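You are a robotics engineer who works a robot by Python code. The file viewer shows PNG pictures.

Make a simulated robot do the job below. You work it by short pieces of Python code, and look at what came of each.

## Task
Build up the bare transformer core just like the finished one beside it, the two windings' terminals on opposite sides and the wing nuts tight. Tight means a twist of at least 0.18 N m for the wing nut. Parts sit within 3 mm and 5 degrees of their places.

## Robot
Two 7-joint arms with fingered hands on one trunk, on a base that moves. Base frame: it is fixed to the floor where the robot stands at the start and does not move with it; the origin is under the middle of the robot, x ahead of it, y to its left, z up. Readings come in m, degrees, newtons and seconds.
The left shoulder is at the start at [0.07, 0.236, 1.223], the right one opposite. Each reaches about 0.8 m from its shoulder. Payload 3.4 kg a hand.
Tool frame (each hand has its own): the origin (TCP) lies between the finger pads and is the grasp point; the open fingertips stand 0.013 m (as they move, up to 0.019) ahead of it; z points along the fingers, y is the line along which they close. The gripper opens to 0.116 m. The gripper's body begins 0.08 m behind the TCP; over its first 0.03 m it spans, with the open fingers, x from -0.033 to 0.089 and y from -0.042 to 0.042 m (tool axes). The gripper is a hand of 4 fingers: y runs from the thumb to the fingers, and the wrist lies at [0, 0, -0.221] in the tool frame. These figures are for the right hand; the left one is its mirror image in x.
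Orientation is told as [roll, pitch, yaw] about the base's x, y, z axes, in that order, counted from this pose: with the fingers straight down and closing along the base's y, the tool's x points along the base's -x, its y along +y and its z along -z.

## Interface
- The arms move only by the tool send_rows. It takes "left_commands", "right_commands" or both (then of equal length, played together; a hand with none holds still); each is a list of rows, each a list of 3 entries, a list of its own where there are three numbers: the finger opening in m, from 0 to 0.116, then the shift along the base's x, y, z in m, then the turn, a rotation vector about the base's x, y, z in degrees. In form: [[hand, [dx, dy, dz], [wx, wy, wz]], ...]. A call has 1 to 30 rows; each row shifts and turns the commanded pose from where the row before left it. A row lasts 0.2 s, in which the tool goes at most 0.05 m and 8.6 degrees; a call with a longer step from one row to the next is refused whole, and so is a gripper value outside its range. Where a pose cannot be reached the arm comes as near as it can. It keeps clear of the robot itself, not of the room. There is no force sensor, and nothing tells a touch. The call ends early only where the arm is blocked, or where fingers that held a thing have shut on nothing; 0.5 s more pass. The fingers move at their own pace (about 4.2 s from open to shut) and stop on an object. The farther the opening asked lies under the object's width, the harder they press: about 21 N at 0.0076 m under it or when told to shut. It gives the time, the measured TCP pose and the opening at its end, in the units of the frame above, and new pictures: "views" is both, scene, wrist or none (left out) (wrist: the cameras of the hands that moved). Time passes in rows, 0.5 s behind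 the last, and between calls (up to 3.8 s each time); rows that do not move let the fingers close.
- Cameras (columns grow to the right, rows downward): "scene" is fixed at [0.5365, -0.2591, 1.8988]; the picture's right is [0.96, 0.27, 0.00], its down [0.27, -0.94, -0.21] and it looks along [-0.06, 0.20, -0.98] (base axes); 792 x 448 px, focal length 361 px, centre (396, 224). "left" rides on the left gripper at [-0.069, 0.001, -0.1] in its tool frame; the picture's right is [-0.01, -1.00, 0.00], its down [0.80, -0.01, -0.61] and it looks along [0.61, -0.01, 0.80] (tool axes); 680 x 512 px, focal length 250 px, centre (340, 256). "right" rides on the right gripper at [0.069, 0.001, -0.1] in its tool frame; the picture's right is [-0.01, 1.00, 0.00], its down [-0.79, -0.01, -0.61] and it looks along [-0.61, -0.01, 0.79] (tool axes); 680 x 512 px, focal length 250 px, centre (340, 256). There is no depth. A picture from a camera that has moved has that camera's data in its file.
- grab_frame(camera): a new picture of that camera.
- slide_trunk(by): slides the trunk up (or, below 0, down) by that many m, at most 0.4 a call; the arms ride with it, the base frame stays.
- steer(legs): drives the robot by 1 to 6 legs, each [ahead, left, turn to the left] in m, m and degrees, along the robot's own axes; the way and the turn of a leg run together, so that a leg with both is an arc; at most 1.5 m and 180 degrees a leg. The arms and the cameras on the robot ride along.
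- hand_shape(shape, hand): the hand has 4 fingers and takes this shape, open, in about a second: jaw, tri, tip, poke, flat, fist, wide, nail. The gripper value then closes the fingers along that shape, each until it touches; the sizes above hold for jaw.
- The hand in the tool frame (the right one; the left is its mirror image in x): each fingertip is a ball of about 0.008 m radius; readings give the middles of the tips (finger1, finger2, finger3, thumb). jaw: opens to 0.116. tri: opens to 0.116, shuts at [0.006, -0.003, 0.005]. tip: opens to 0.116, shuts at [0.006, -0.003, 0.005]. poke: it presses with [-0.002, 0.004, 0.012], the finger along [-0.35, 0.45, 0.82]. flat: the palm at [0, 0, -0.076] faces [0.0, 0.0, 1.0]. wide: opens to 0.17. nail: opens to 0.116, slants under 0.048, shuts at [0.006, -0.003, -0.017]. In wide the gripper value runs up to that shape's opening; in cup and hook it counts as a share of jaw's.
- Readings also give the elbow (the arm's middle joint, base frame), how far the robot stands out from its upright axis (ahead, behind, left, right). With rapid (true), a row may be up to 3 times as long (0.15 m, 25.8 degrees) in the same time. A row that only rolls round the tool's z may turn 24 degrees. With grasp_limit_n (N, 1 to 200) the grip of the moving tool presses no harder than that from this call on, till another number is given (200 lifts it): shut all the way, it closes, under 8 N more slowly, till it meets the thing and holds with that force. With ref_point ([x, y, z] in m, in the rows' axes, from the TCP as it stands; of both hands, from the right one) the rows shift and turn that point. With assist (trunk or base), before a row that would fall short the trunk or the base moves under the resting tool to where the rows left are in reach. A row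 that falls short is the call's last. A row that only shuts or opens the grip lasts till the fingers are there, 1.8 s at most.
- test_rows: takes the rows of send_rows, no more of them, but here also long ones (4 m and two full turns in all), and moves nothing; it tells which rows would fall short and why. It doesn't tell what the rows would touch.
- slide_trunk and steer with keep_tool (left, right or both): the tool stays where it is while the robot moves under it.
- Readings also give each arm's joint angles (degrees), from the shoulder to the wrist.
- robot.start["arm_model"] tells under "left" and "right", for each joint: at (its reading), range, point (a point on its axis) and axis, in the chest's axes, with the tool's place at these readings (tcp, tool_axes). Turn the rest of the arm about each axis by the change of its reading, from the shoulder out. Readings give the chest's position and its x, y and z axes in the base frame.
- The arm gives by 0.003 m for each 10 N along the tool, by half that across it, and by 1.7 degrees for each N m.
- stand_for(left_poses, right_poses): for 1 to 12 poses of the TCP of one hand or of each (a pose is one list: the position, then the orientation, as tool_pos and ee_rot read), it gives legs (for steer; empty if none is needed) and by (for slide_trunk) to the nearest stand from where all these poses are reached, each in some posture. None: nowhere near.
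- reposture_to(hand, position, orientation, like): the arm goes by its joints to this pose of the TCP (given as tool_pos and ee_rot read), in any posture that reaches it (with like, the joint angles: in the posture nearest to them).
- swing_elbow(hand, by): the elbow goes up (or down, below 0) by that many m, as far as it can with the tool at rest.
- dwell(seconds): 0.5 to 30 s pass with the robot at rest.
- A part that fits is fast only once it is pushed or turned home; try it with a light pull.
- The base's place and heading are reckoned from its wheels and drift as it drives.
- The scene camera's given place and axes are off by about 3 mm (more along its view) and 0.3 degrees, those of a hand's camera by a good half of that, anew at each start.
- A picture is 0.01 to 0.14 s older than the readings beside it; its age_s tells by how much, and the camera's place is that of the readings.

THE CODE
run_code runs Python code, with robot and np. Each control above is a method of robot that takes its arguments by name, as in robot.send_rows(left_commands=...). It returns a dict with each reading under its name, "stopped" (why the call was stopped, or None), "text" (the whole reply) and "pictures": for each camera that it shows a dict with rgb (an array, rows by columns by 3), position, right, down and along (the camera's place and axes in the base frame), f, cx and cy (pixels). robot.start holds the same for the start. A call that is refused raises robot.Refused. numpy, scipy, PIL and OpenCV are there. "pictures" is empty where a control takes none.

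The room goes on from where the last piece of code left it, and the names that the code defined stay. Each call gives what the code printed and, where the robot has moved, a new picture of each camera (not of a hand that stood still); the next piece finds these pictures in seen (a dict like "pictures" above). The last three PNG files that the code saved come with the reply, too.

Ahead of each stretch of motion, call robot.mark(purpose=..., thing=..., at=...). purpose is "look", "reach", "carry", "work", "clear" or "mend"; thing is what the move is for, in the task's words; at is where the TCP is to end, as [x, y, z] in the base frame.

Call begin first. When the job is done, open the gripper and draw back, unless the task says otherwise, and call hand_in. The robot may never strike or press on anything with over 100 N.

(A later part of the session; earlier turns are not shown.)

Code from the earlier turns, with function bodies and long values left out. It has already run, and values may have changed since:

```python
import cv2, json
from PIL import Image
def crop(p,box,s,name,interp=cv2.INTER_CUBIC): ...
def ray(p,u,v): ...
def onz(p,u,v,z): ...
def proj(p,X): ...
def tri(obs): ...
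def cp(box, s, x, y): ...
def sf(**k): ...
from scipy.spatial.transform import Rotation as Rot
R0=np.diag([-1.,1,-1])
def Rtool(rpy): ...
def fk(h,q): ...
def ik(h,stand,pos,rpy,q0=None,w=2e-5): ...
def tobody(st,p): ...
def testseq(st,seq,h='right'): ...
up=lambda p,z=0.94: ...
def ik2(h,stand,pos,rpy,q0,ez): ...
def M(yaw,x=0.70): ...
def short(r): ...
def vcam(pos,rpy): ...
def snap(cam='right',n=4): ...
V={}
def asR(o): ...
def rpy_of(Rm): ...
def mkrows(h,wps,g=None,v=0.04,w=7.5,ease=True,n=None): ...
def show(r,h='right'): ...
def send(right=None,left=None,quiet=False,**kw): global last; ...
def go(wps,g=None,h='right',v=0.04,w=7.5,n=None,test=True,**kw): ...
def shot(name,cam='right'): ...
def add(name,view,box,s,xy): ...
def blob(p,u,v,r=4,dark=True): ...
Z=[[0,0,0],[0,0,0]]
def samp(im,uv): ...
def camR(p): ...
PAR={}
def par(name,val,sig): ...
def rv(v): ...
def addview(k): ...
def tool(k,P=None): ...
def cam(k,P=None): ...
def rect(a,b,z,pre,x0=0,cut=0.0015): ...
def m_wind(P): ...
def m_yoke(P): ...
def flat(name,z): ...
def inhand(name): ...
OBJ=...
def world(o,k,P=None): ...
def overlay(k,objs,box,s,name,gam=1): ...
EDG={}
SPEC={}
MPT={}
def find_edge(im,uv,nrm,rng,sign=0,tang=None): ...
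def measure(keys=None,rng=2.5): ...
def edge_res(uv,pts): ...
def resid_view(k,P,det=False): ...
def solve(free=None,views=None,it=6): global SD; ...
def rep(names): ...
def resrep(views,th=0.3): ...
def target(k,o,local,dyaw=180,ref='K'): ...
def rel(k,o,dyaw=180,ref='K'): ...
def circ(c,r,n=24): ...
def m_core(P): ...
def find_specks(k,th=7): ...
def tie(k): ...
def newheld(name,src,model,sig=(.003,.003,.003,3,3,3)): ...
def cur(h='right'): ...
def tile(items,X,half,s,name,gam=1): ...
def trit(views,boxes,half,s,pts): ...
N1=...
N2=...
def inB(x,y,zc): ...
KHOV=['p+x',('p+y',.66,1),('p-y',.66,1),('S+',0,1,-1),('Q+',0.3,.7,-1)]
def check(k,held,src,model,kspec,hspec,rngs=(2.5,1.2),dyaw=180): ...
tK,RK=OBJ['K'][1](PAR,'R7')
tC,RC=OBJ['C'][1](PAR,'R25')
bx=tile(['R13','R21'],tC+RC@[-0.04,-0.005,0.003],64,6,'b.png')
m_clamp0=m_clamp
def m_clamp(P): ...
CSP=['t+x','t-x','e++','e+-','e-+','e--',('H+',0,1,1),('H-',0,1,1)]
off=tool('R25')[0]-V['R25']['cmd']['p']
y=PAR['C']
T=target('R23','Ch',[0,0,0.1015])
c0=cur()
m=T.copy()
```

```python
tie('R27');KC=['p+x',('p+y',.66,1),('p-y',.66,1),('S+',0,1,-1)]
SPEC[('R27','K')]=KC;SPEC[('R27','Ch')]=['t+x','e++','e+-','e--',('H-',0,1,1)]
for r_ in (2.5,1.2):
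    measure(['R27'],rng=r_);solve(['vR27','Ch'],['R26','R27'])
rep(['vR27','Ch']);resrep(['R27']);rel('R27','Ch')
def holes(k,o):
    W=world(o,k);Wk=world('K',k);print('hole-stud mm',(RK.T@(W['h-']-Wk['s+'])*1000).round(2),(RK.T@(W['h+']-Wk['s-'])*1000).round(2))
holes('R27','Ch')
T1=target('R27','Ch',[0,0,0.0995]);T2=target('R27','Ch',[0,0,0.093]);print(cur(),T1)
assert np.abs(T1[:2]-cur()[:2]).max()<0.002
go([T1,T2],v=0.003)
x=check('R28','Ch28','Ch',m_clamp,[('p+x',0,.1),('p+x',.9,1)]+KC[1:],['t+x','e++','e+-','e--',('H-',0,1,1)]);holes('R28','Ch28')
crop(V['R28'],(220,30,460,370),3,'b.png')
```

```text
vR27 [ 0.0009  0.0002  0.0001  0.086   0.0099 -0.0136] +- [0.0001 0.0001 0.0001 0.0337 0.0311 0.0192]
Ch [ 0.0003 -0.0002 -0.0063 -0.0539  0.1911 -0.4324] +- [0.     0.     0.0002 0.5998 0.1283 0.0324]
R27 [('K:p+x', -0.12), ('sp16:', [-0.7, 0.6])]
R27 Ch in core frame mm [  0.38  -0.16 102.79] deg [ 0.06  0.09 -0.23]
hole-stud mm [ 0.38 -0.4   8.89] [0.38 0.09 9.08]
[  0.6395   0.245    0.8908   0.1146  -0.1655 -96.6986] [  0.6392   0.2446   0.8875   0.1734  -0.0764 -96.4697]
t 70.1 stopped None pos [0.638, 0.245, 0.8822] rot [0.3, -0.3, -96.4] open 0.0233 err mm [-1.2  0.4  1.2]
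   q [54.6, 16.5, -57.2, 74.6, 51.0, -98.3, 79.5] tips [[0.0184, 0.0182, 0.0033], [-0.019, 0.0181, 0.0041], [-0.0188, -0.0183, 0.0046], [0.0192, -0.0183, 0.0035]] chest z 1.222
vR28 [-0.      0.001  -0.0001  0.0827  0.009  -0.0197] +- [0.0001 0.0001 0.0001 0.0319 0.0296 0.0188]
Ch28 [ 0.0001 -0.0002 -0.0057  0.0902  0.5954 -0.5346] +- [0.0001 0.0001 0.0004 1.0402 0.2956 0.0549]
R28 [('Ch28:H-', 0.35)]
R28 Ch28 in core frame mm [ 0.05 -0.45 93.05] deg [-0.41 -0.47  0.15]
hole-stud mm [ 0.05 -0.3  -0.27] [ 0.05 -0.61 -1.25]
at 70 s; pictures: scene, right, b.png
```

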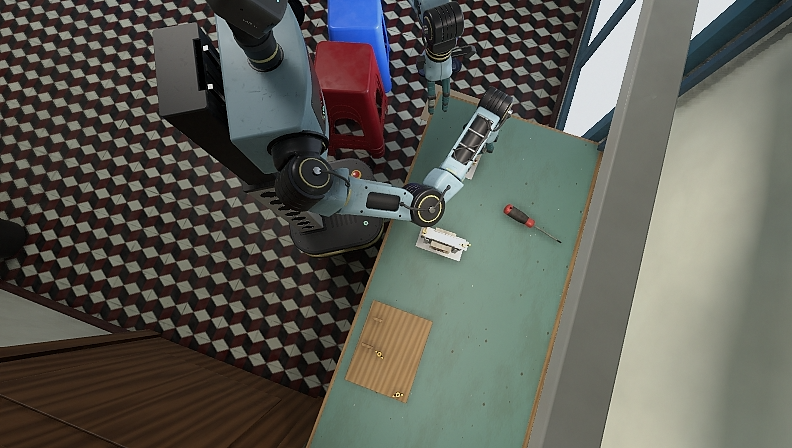

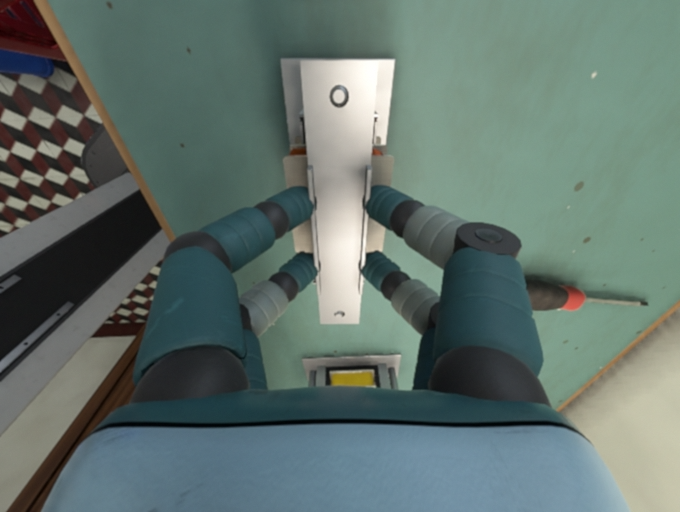

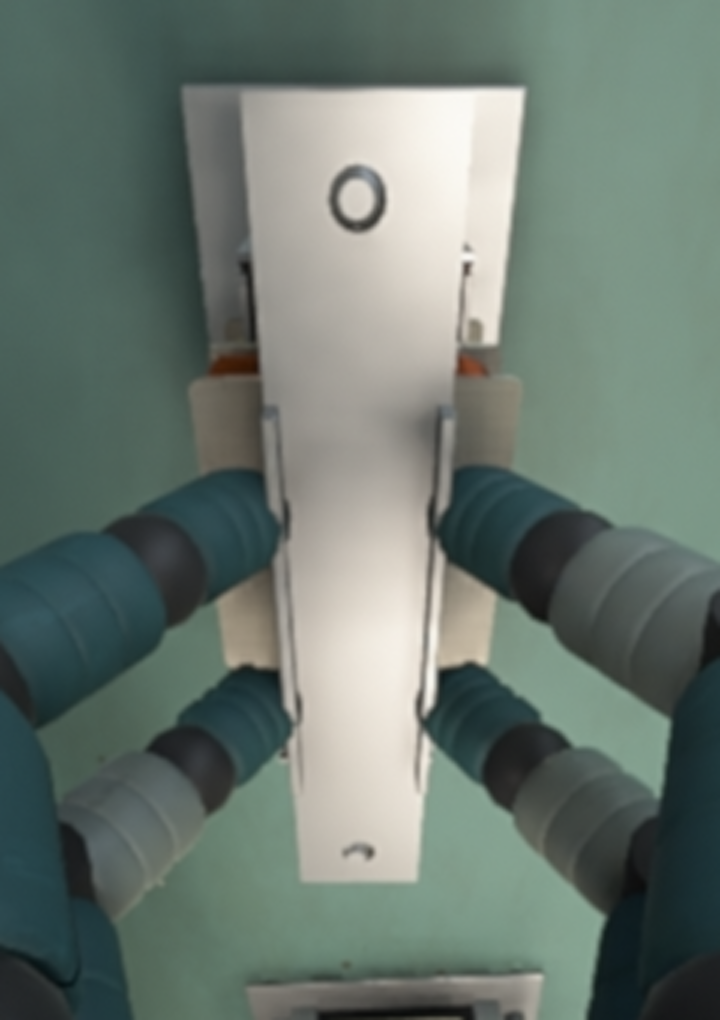

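```python
T=cur();T[:3]+=RK@np.array([0,0.0003,-0.0085])
go([T],v=0.003)
x=check('R29','Ch29','Ch',m_clamp,[('p+x',0,.1),('p+x',.9,1)]+KC[1:],['t+x','e++','e+-','e--'])
robot.mark(purpose='clear',thing='clamp bar',at=[0.639,0.245,0.91])
send(right=[[0.040]+Z])
x=check('R30','Ch30','Ch',m_clamp,[('p+x',0,.1),('p+x',.9,1)]+KC[1:],['t+x','e++','e+-','e--'])
crop(V['R30'],(220,30,460,370),3,'a.png')
def nutframe(N):
    d=N['w2'][0]-N['w1'][0];c=(N['hub'][0]*2+N['w1'][0]+N['w2'][0])/4
    return np.r_[c[:2],PAR['zb']],np.degrees(np.arctan2(d[1],d[0]))
def rectify(k,t,Rm,y,s=24):
    xs=np.arange(-22*s,22*s)/s/1000;zs=np.arange(20*s,-3*s,-1)/s/1000;X,Zz=np.meshgrid(xs,zs)
    W=np.stack([X,np.full_like(X,y),Zz],-1)@Rm.T+t;im=(255*(samp(V[k]['rgb'],proj(cam(k),W))/255)**0.7).astype(np.uint8).copy()
    for xx in range(-20,21,5): cv2.line(im,((xx+22)*s,0),((xx+22)*s,im.shape[0]),(0,90,255),1)
    for zz in range(0,20,4): cv2.line(im,(0,(20-zz)*s),(im.shape[1],(20-zz)*s),(0,90,255),1)
    return im
t1,a1=nutframe(N1);t2,a2=nutframe(N2);print(t1,a1,t2,a2)
ims=[]
for k,t,a in (('R4',t1,a1),('R21',t2,a2),('R20',t2,a2)):
    Rm=rv([0,0,a]);sd=np.sign((Rm.T@(cam(k)['position']-t))[1]);ims.append(rectify(k,t,Rm,sd*0.00175,20))
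Image.fromarray(np.vstack(ims)).save('b.png');crop(V['R6'],(250,335,400,390),9,'c.png')
```

```text
t 71.2 stopped None pos [0.6389, 0.245, 0.8737] rot [0.2, -0.3, -96.5] open 0.0233 err mm [-0.   0.4  1.2]
   q [54.1, 16.3, -57.4, 73.7, 50.6, -97.4, 79.2] tips [[0.0184, 0.0182, 0.0033], [-0.019, 0.0181, 0.0041], [-0.0188, -0.0183, 0.0046], [0.0192, -0.0183, 0.0035]] chest z 1.222
vR29 [ 0.0002  0.0001  0.0002  0.0291  0.0028 -0.0073] +- [0.0001 0.     0.0001 0.0306 0.0277 0.0173]
Ch29 [ 0.0007 -0.0002 -0.0062  0.1405  0.3778 -0.5337] +- [0.0011 0.0002 0.0018 1.029  1.7702 0.2213]
R29 [('K:p+x', 0.06)]
R29 Ch29 in core frame mm [-0.75 -0.34 84.81] deg [-0.36 -0.18  0.03]
t 72.4 stopped None pos [0.6389, 0.2451, 0.8748] rot [0.2, -0.3, -96.5] open 0.0414 err mm [-0.   0.5  2.3]
   q [54.1, 16.2, -57.5, 73.6, 50.6, -97.3, 79.2] tips [[0.0185, 0.0273, 0.0036], [-0.0187, 0.0269, 0.0055], [-0.019, -0.028, 0.0039], [0.0186, -0.028, 0.0044]] chest z 1.222
vR30 [-0.0006 -0.0004 -0.0001  0.0431  0.0147 -0.0061] +- [0.0001 0.     0.0001 0.0301 0.0267 0.0172]
Ch30 [ 0.0009 -0.0001 -0.006   0.0304  0.0854 -0.4859] +- [0.0011 0.0002 0.0018 1.0323 1.7802 0.2203]
R30 [('K:p+x', 0.29), ('sp36:', [0.7, -0.4])]
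R30 Ch30 in core frame mm [-0.8  -0.34 84.55] deg [-0.23  0.1   0.07]
[ 0.5312 -0.4241  0.788 ] -28.948471866477178 [ 0.6124 -0.5149  0.788 ] 24.57429111059932
at 72 s; pictures: scene, right, a.png, b.png, c.png
```

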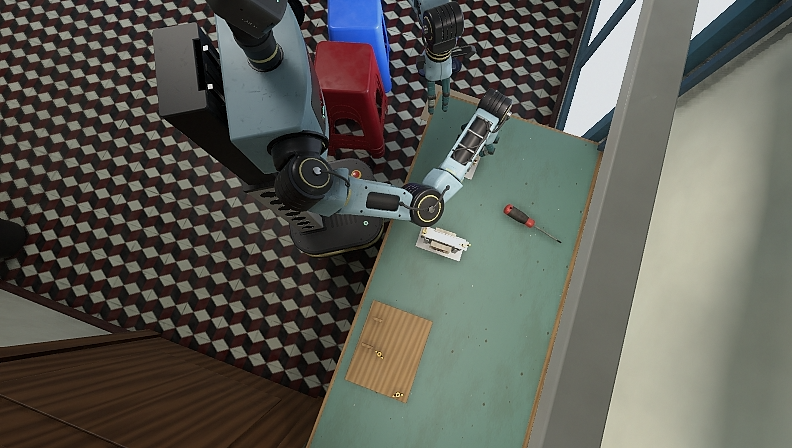

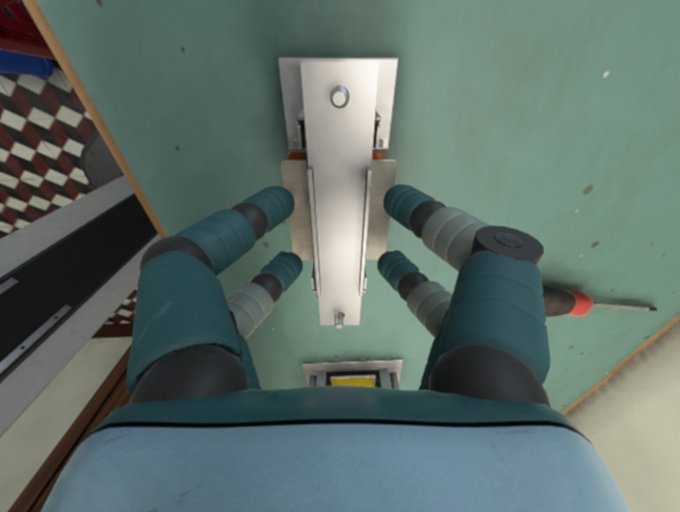

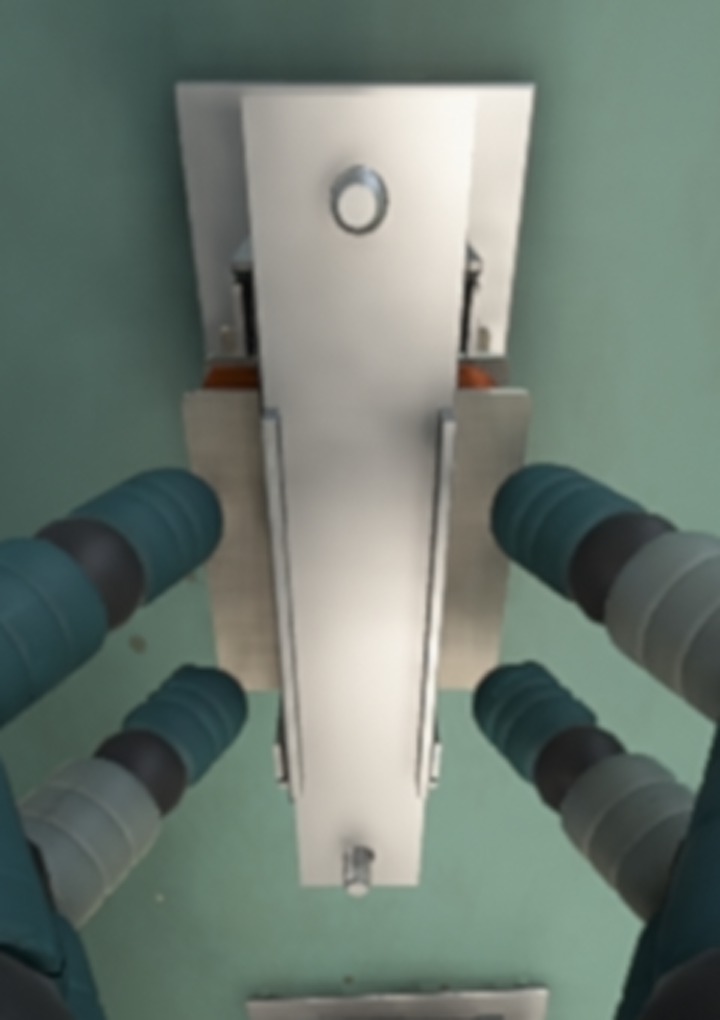

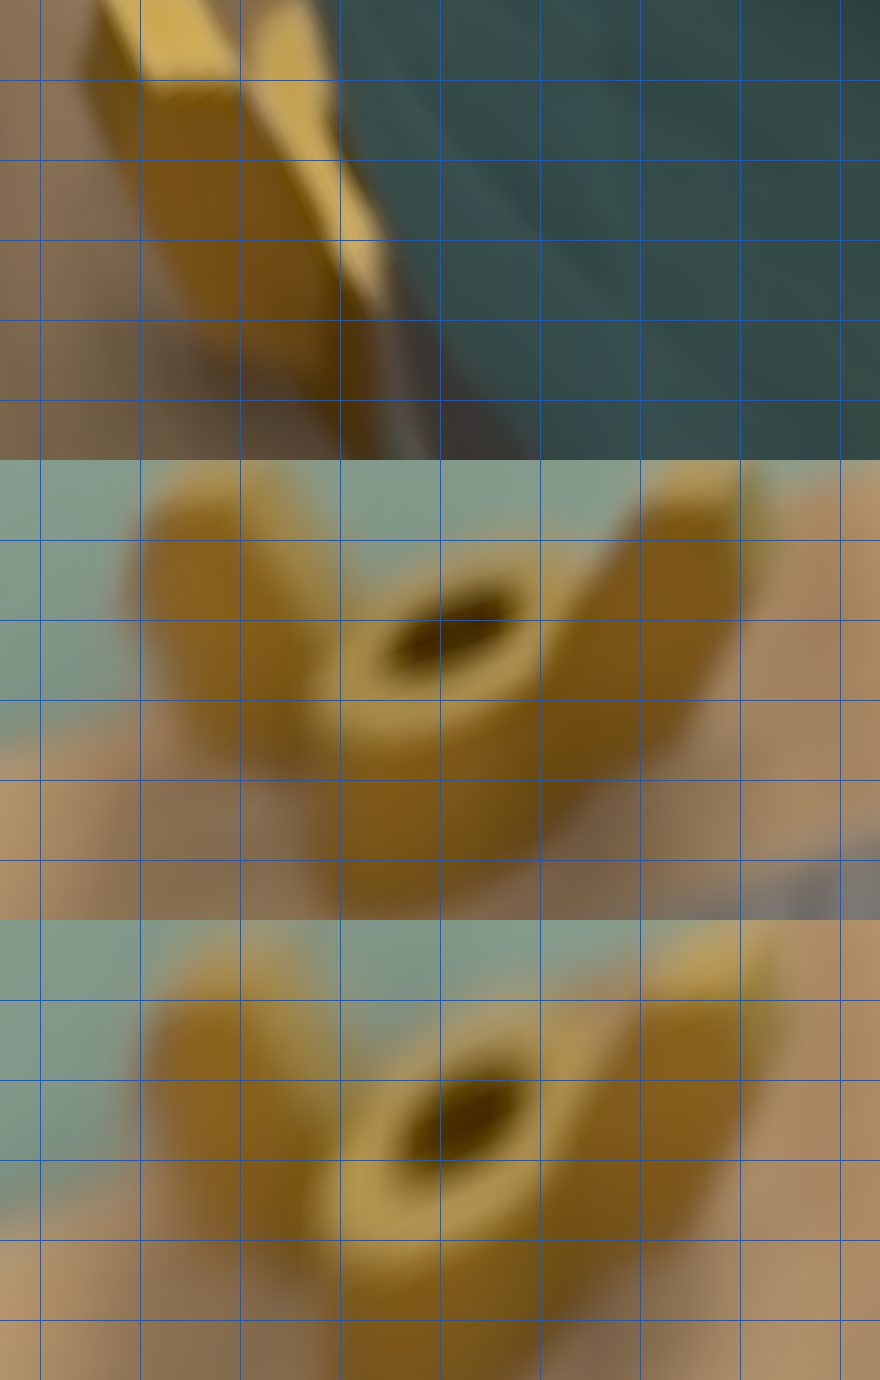

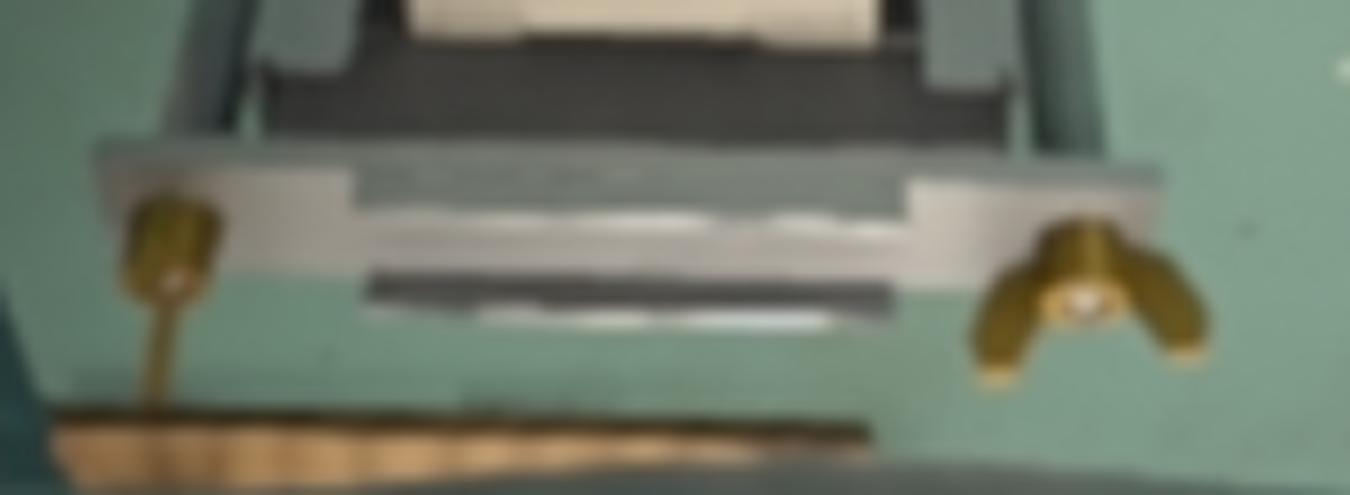

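```python
robot.mark(purpose='reach',thing='first wing nut',at=[0.531,-0.424,0.8055])
c0=cur();off=np.array([-0.0012,0.0003,0.0003])
rows=mkrows('right',[[c0[0],c0[1],0.90,c0[5]],[0.645,0.19,0.922,-92],[0.675,-0.07,0.93,-68],[0.58,-0.34,0.875,-38],[t1[0]-off[0],t1[1]-off[1],0.824,a1]],v=0.045)
for i,r in enumerate(rows): r[0]=0.040 if i<2 else 0.020
print(robot.test_rows(right_commands=rows)['text'][:100])
send(right=rows)
shot('R31');addview('R31');tie('R31')
par('dN',[.0057,.0027,.008,.016,.0098,.0146,.0016],[.0005,.0005,.0003,.0003,.0005,.0005,.0003])
def m_nut(P):
    ro,ri,h,H,x0,x1,t=P['dN']
    return {'O':circ([0,0,h],ro,16),'I':circ([0,0,h],ri,12),'c':[0,0,h],'b':[0,0,0],'w+':[(x0+x1)/2,0,H],'w-':[-(x0+x1)/2,0,H],**rect((x1-x0)/2,t,H,'f',(x0+x1)/2,.0006),**rect((x1-x0)/2,t,H,'n',-(x0+x1)/2,.0006)}
par('N1',[t1[0],t1[1],a1],[.003,.003,5]);par('N2',[t2[0],t2[1],a2],[.003,.003,5]);OBJ['N1']=(m_nut,flat('N1','zb'));OBJ['N2']=(m_nut,flat('N2','zb'))
overlay('R31',['N1'],(270,160,410,300),7,'a.png')
```

```text
every row is in reach
right fingertips at the last pose, as now bent (base frame): [[0.529, -0.39, 0
t 77.3 stopped None pos [0.5312, -0.4232, 0.8262] rot [-0.2, 0.0, -29.2] open 0.0205 err mm [-1.2  1.2  2.2]
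   q [38.7, 116.6, -101.8, 94.7, 120.6, -33.0, -74.1] tips [[0.0195, 0.017, 0.0046], [-0.0186, 0.0181, 0.0039], [-0.0189, -0.0177, 0.0039], [0.0192, -0.0181, 0.0053]] chest z 1.2237
at 77 s; pictures: scene, right, a.png
```

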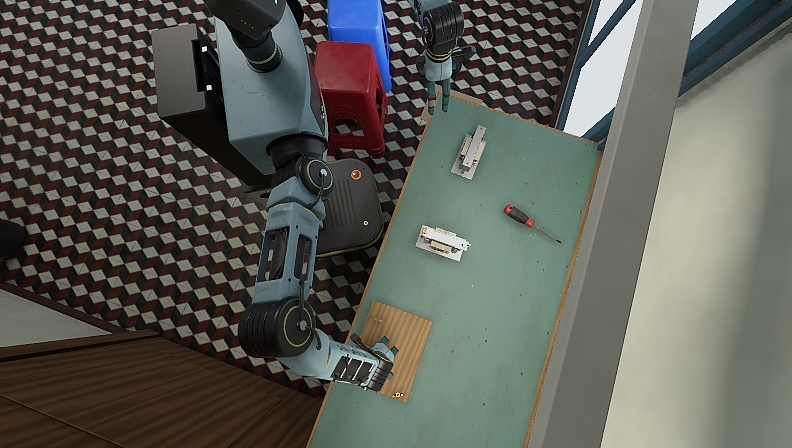

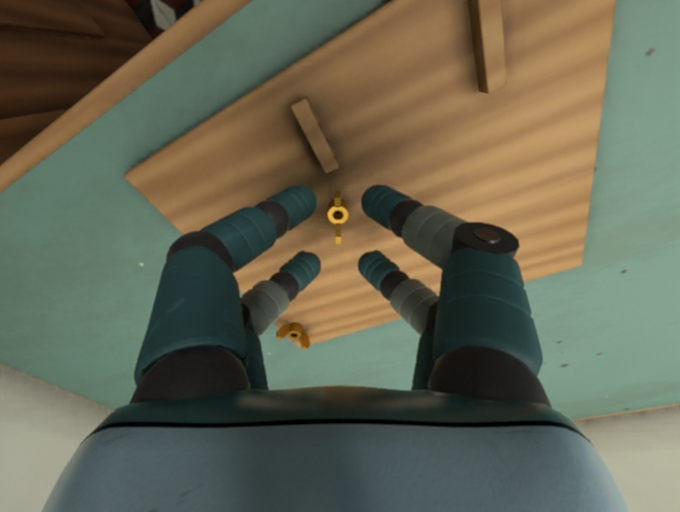

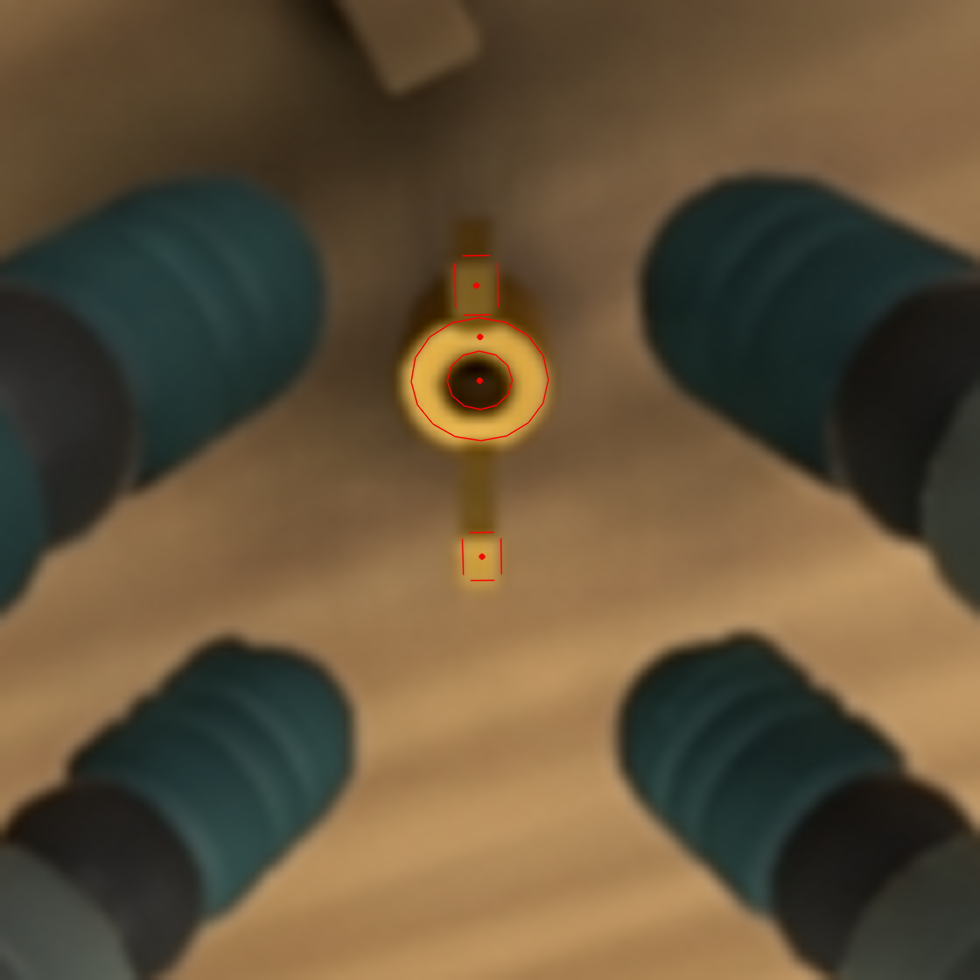

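```python
WF=[(a+b,0,1,-1) for a in 'fn' for b in ('+x','-x','+y','-y')];NO=[('O',0.06,0.44,-1),('O',0.56,0.94,-1),('I',0,1,1)]
for k in ('R2','R12'): SPEC[(k,'N1')]=NO+WF
SPEC[('R13','N1')]=NO+WF[4:];SPEC[('R31','N1')]=[('O',0,1,-1),('I',0,1,1)]+WF[:4]+WF[5:]
for k in ('R2','R12','R20'): SPEC[(k,'N2')]=NO
keys=[k for k in SPEC if k[1] in('N1','N2')]
for r_ in (1.5,1.0):
    measure(keys,rng=r_);solve(['vR31','N1','N2','dN'],['R2','R12','R13','R20','R31'])
rep(['vR31','N1','N2','dN']);resrep(['R31'])
def intool(k,o):
    to,Ro=OBJ[o][1](PAR,k);t,Rt=tool(k);Rt=Rt@R0;x=np.r_[Rt.T@(to-t),Rot.from_matrix(Rt.T@Ro).as_rotvec(degrees=True)];print(k,o,'in hand mm',(x[:3]*1000).round(2),'deg',x[3:].round(2));return x
intool('R31','N1')
off=tool('R31')[0]-V['R31']['cmd']['p'];print(off);y=PAR['N1']
go([[y[0]-off[0],y[1]-off[1],PAR['zb'][0]+0.0132+0.0047-off[2],y[2]]],g=0.014,v=0.008)
shot('R32');addview('R32');tie('R32');SPEC[('R32','N1')]=SPEC[('R31','N1')]
for r_ in (2,1.0):
    measure(['R32'],rng=r_);solve(['vR32'],['R32'])
xn=intool('R32','N1');overlay('R32',['N1'],(270,160,410,300),7,'a.png')
```

```text
vR31 [-0.0002  0.0002 -0.0002 -0.0526 -0.029  -0.0016] +- [0.0001 0.0001 0.0001 0.0461 0.0333 0.0271]
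N1 [  0.5313  -0.4243 -29.0619] +- [0.     0.     0.2064]
N2 [ 0.6126 -0.5149 24.573 ] +- [0.0001 0.0001 4.9999]
dN [0.0061 0.0029 0.008  0.0159 0.0098 0.0148 0.0017] +- [0.     0.     0.0001 0.0001 0.0001 0.0001 0.0001]
R31 [('sp41:', [-0.7, 0.7])]
R31 N1 in hand mm [  0.62  -0.96 -37.92] deg [ 0.23 -0.    0.2 ]
[-0.0011  0.0014  0.0019]
t 78.4 stopped None pos [0.5322, -0.4261, 0.8059] rot [-0.1, 0.0, -29.2] open 0.0127 err mm [-0.2 -0.4  1.9]
   q [39.8, 112.7, -104.8, 91.4, 122.0, -31.1, -75.2] tips [[0.0193, 0.0141, 0.0059], [-0.0189, 0.0141, 0.0051], [-0.0193, -0.0141, 0.0035], [0.0191, -0.0148, 0.0052]] chest z 1.2237
R32 N1 in hand mm [ -1.05  -0.28 -16.99] deg [ 0.17 -0.05  0.21]
at 78 s; pictures: scene, right, a.png
```

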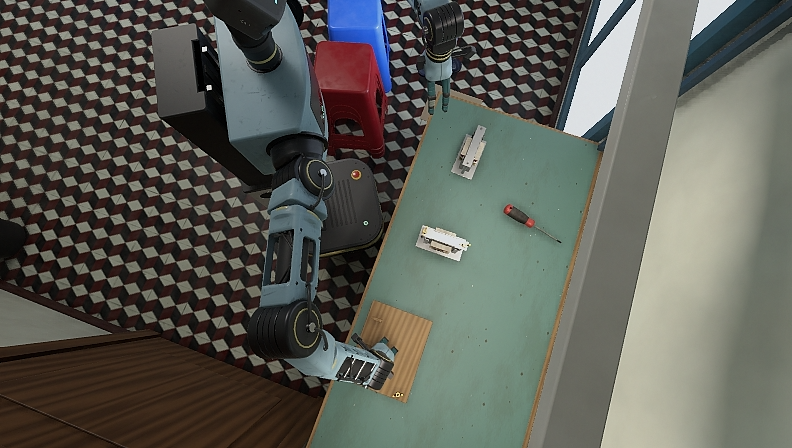

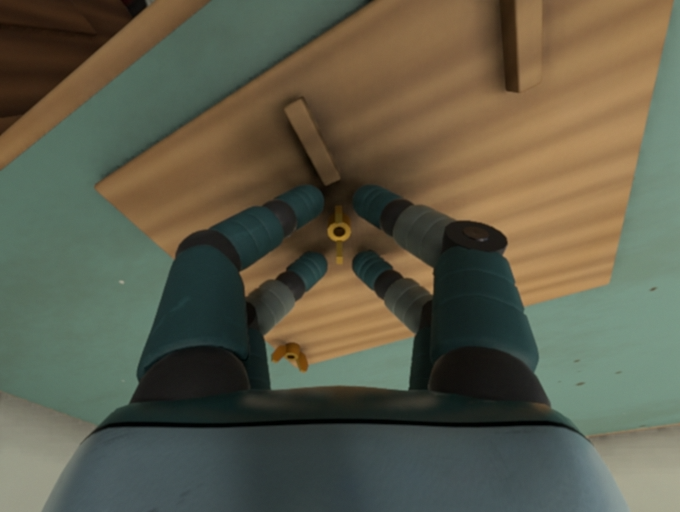

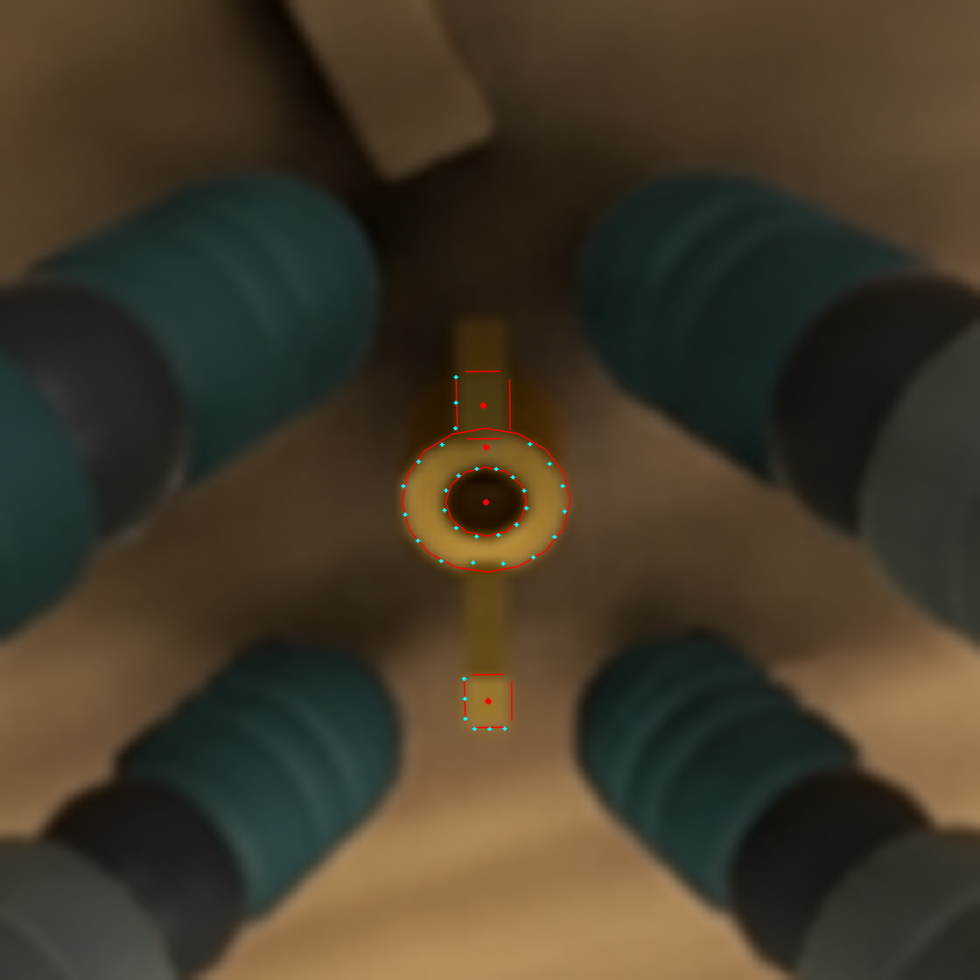

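```python
print(proj(cam('R32'),tool('R32')[0]+V['R32']['tips']@tool('R32')[1].T))
send(right=[[0.0]+Z,[0.0]+Z])
shot('R33');addview('R33');tie('R33');newheld('Nh',xn,m_nut,(.002,.002,.0007,3,3,3));overlay('R33',['Nh'],(270,160,410,300),7,'a.png',gam=0.7);crop(V['R33'],(270,160,410,300),7,'b.png')
```

```text
[[370.5367 200.9549]
 [366.143  266.4023]
 [314.4583 269.3548]
 [307.232  202.6818]]
t 79.8 stopped None pos [0.5323, -0.4264, 0.8059] rot [-0.2, 0.0, -29.2] open 0.0002 err mm [-0.1 -0.7  1.9]
   q [39.7, 112.7, -104.7, 91.4, 121.9, -31.0, -75.2] tips [[0.019, 0.0066, 0.005], [-0.0191, 0.0039, 0.0039], [-0.0185, -0.0057, 0.003], [0.0191, -0.0059, 0.0039]] chest z 1.2237
at 80 s; pictures: scene, right, a.png, b.png
```

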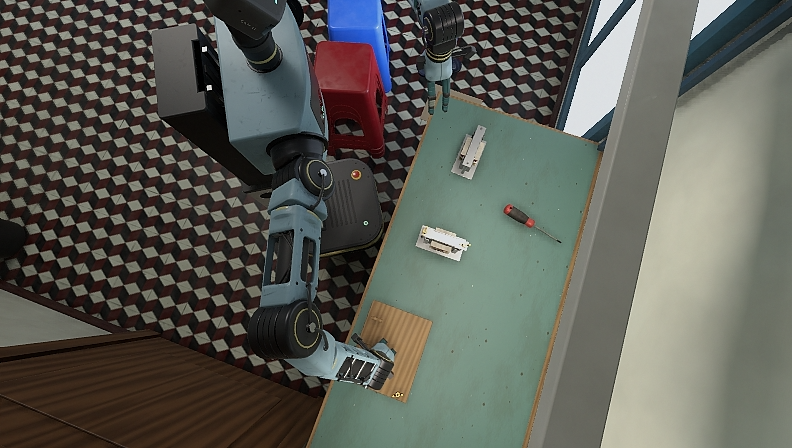

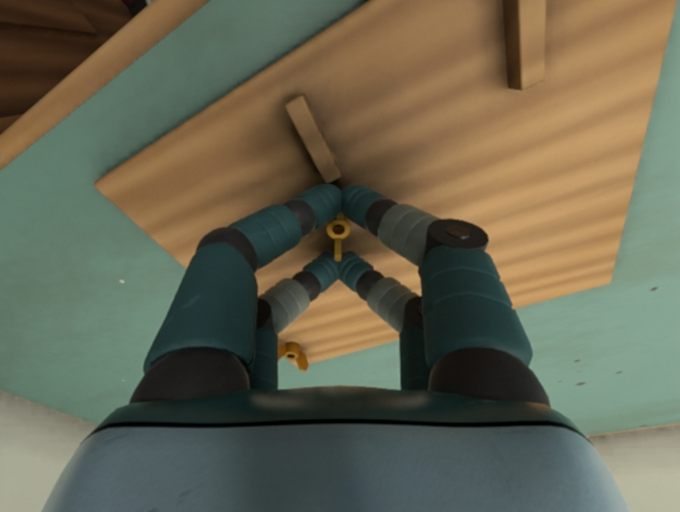

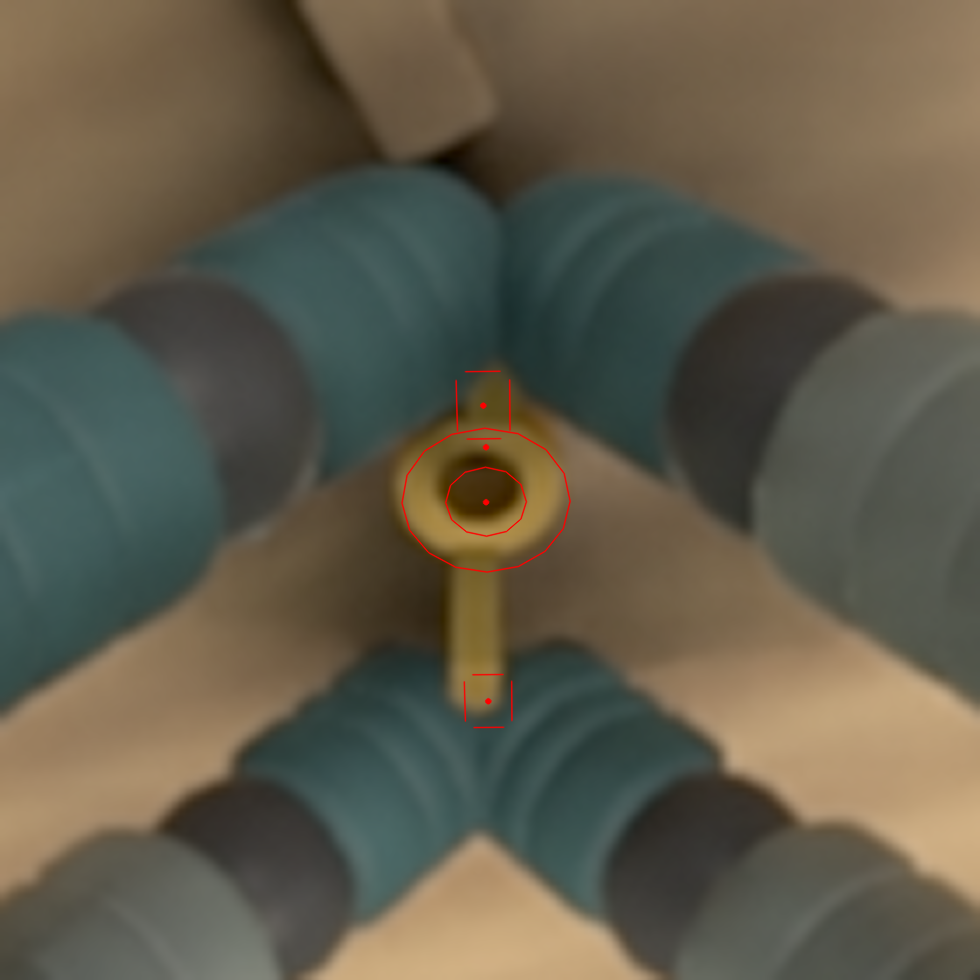

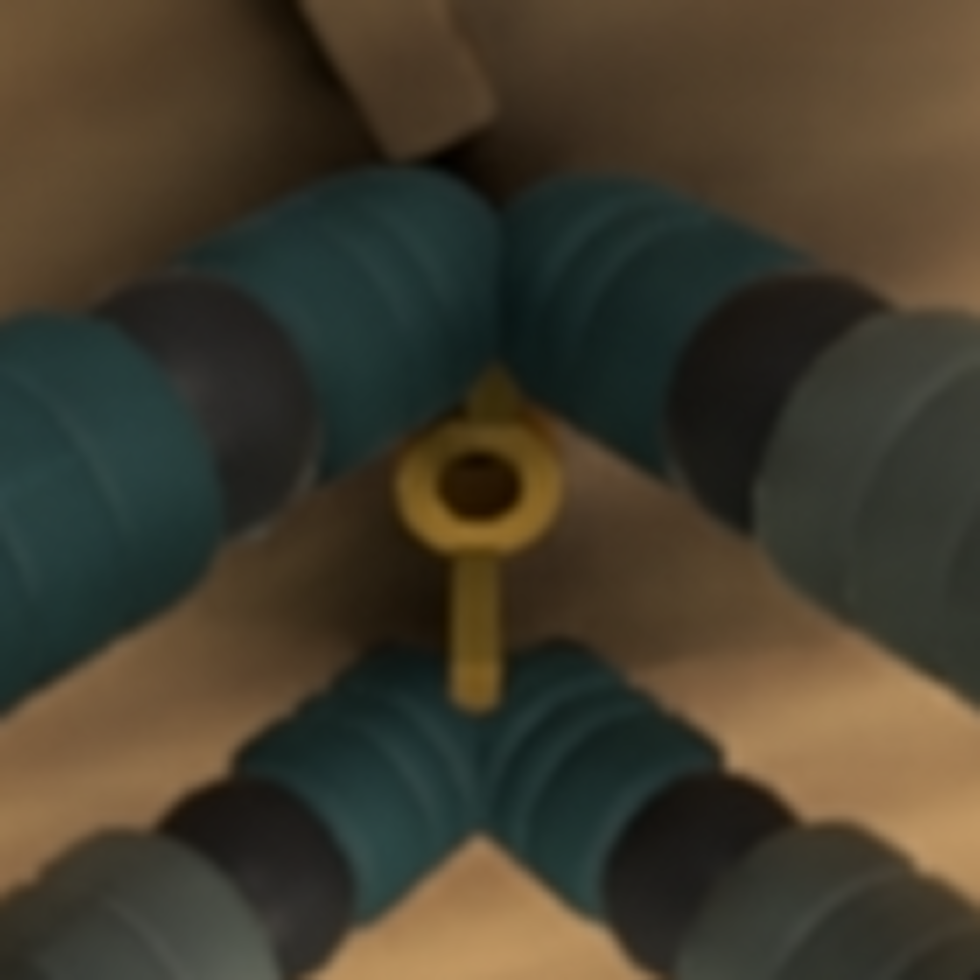

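```python
Wk=world('K','R30');SN,SF=Wk['s-'],Wk['s+'];print(SN,SF)
robot.mark(purpose='carry',thing='first wing nut',at=[float(SF[0]),float(SF[1]),0.893])
send(right=[[0.0,[0,0,0.005],[0,0,0]],[0.0,[0,0,0.008],[0,0,0]]])
shot('R34');addview('R34');crop(V['R34'],(300,190,380,280),12,'b.png')
```

```text
[0.6308 0.1854 0.8771] [0.6456 0.3047 0.8771]
t 80.7 stopped None pos [0.5318, -0.4247, 0.8185] rot [-0.2, 0.0, -29.2] open 0.0002 err mm [-0.6  1.   1.5]
   q [39.2, 115.0, -103.0, 93.2, 121.0, -32.3, -74.5] tips [[0.0194, 0.0069, 0.004], [-0.0188, 0.0026, 0.0033], [-0.0185, -0.0057, 0.003], [0.0191, -0.0059, 0.0039]] chest z 1.2237
at 81 s; pictures: scene, right, b.png
```

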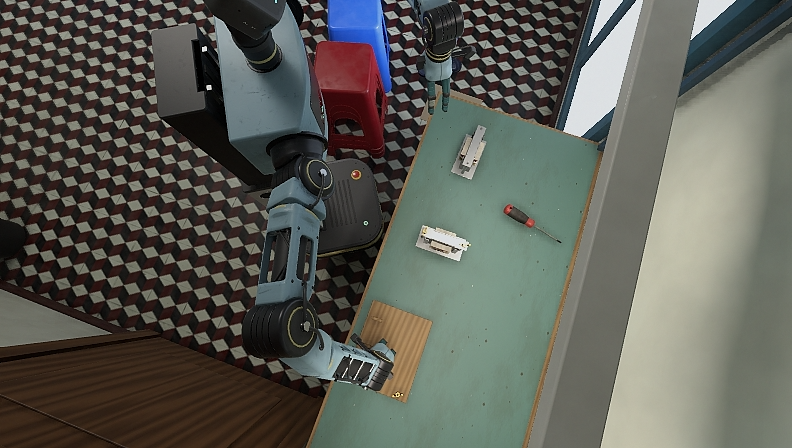

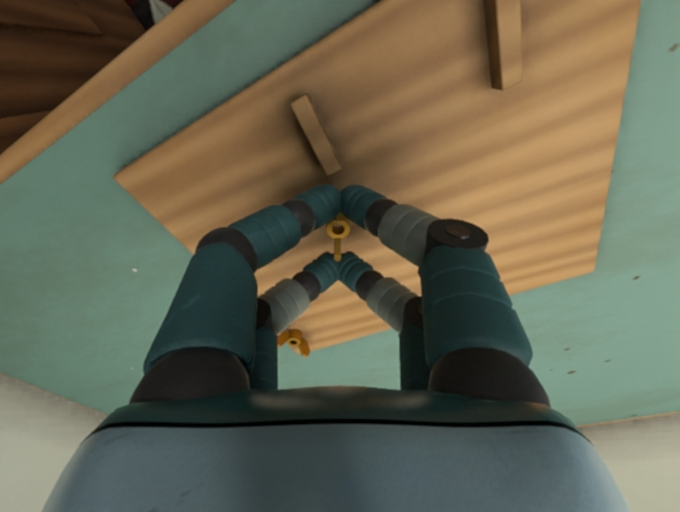

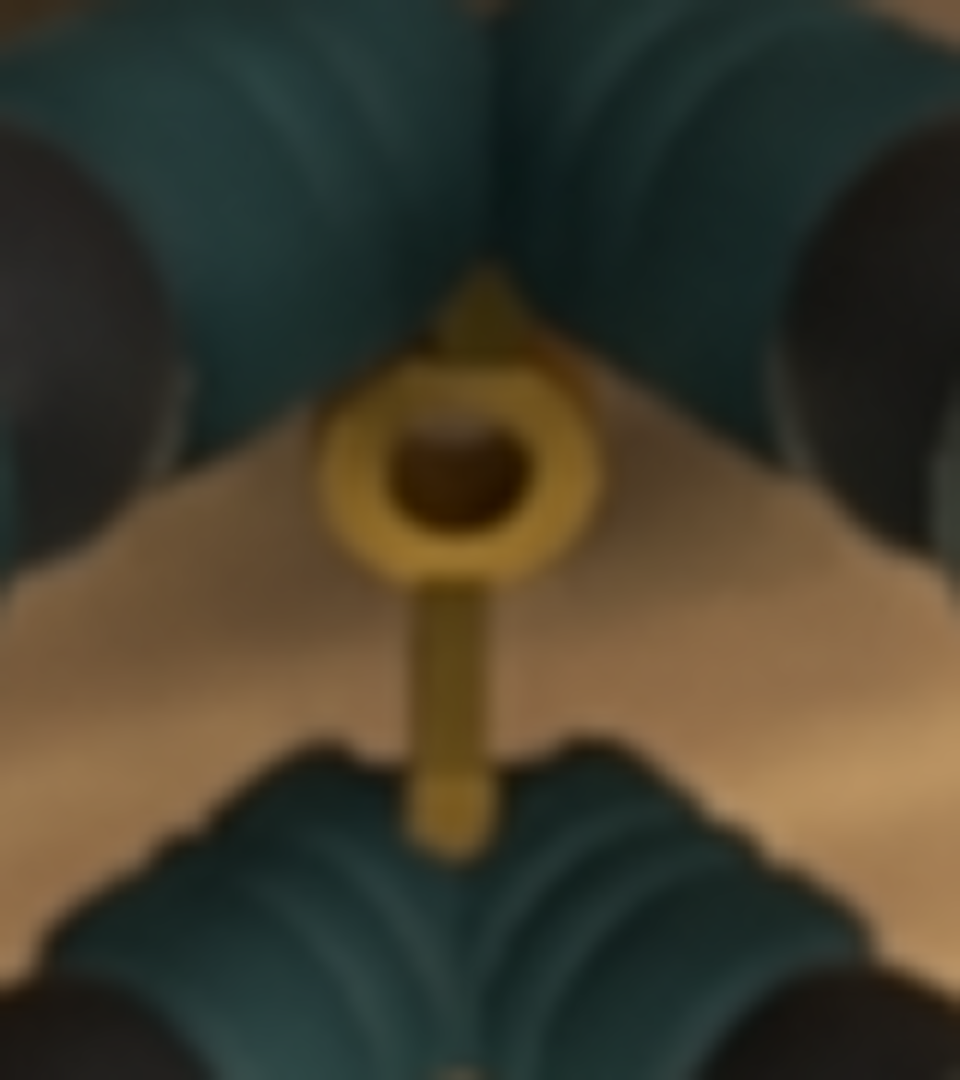

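```python
NH=[('O',0.06,0.40,-1),('O',0.60,0.94,-1),('I',0.65,1.35,1),('f+y',0,.6,-1),('f-y',0,.6,1)]
PAR['Nh'][:]=[-0.0023,-0.0006,-0.017,-3,0,-3]
b34=(300,190)
SPEC[('R34','Nh')]=NH[:3];MPT[('R34','Nh')]={}
par('dummy',[0],1)
def setedge(k,o,e,pts): EDG.setdefault((k,o),{})[e]=np.array(pts,float)
for r_ in (1.5,1):
    measure(['R34'],rng=r_)
    for e,pts in {'f+y':[(497,790),(496,815)],'f-y':[(408,790),(408,815)],'n+y':[(534,345),(534,352)],'n-y':[(436,340),(436,350)],'n+x':[(460,362),(505,362)],'f-x':[(440,777),(465,777)]}.items(): setedge('R34','Nh',e,[cp(b34,12,*p) for p in pts])
    solve(['Nh'],['R34'])
rep(['Nh']);overlay('R34',['Nh'],(300,190,380,280),10,'c.png',gam=0.7)
robot.mark(purpose='carry',thing='first wing nut',at=[float(SN[0]),float(SN[1]),0.893])
def nut_target(o,stud,dz,yaw,off,tilt=1.0):
    Rh=rv([0,0,yaw])@rv(-tilt*np.r_[PAR[o][3:5],0]);p=stud+[0,0,dz]-Rh@PAR[o][:3]-off
    return np.r_[p,rpy_of(Rh@R0)]
T=nut_target('Nh',SN,0.004,140,np.array([-0.0008,0.001,0.001]),0.0);print(T);c0=cur();m=T.copy();m[1]-=0.012;m[2]+=0.016
go([[0.545,-0.40,0.87,-18],[0.62,-0.25,0.925,18],[0.675,-0.07,0.935,66],[0.645,0.12,0.925,118],np.r_[m[:5],135],T],v=0.042,w=8.2)
shot('R35');addview('R35');tie('R35');overlay('R35',['K','Nh'],(250,140,550,380),4,'a.png');V['L5']=snap('left');crop(V['L5'],(490,0,620,90),8,'b.png')
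```

```text
Nh [-0.0022 -0.0011 -0.0168 -2.0761 -0.9102 -4.0074] +- [0.0004 0.0002 0.0006 0.6432 0.5755 0.2815]
[  0.6292   0.185    0.8969   0.       0.     140.    ]
t 86.5 stopped None pos [0.6282, 0.1846, 0.898] rot [-0.2, -0.1, 139.9] open 0.0002 err mm [-1.  -0.4  1.1]
   q [56.4, 32.5, -63.6, 92.0, 62.0, -96.5, -150.7] tips [[0.0194, 0.0069, 0.004], [-0.0181, 0.0019, 0.0029], [-0.0195, -0.0062, 0.0044], [0.0191, -0.0059, 0.0039]] chest z 1.2236
at 87 s; pictures: scene, right, c.png, a.png, b.png
```

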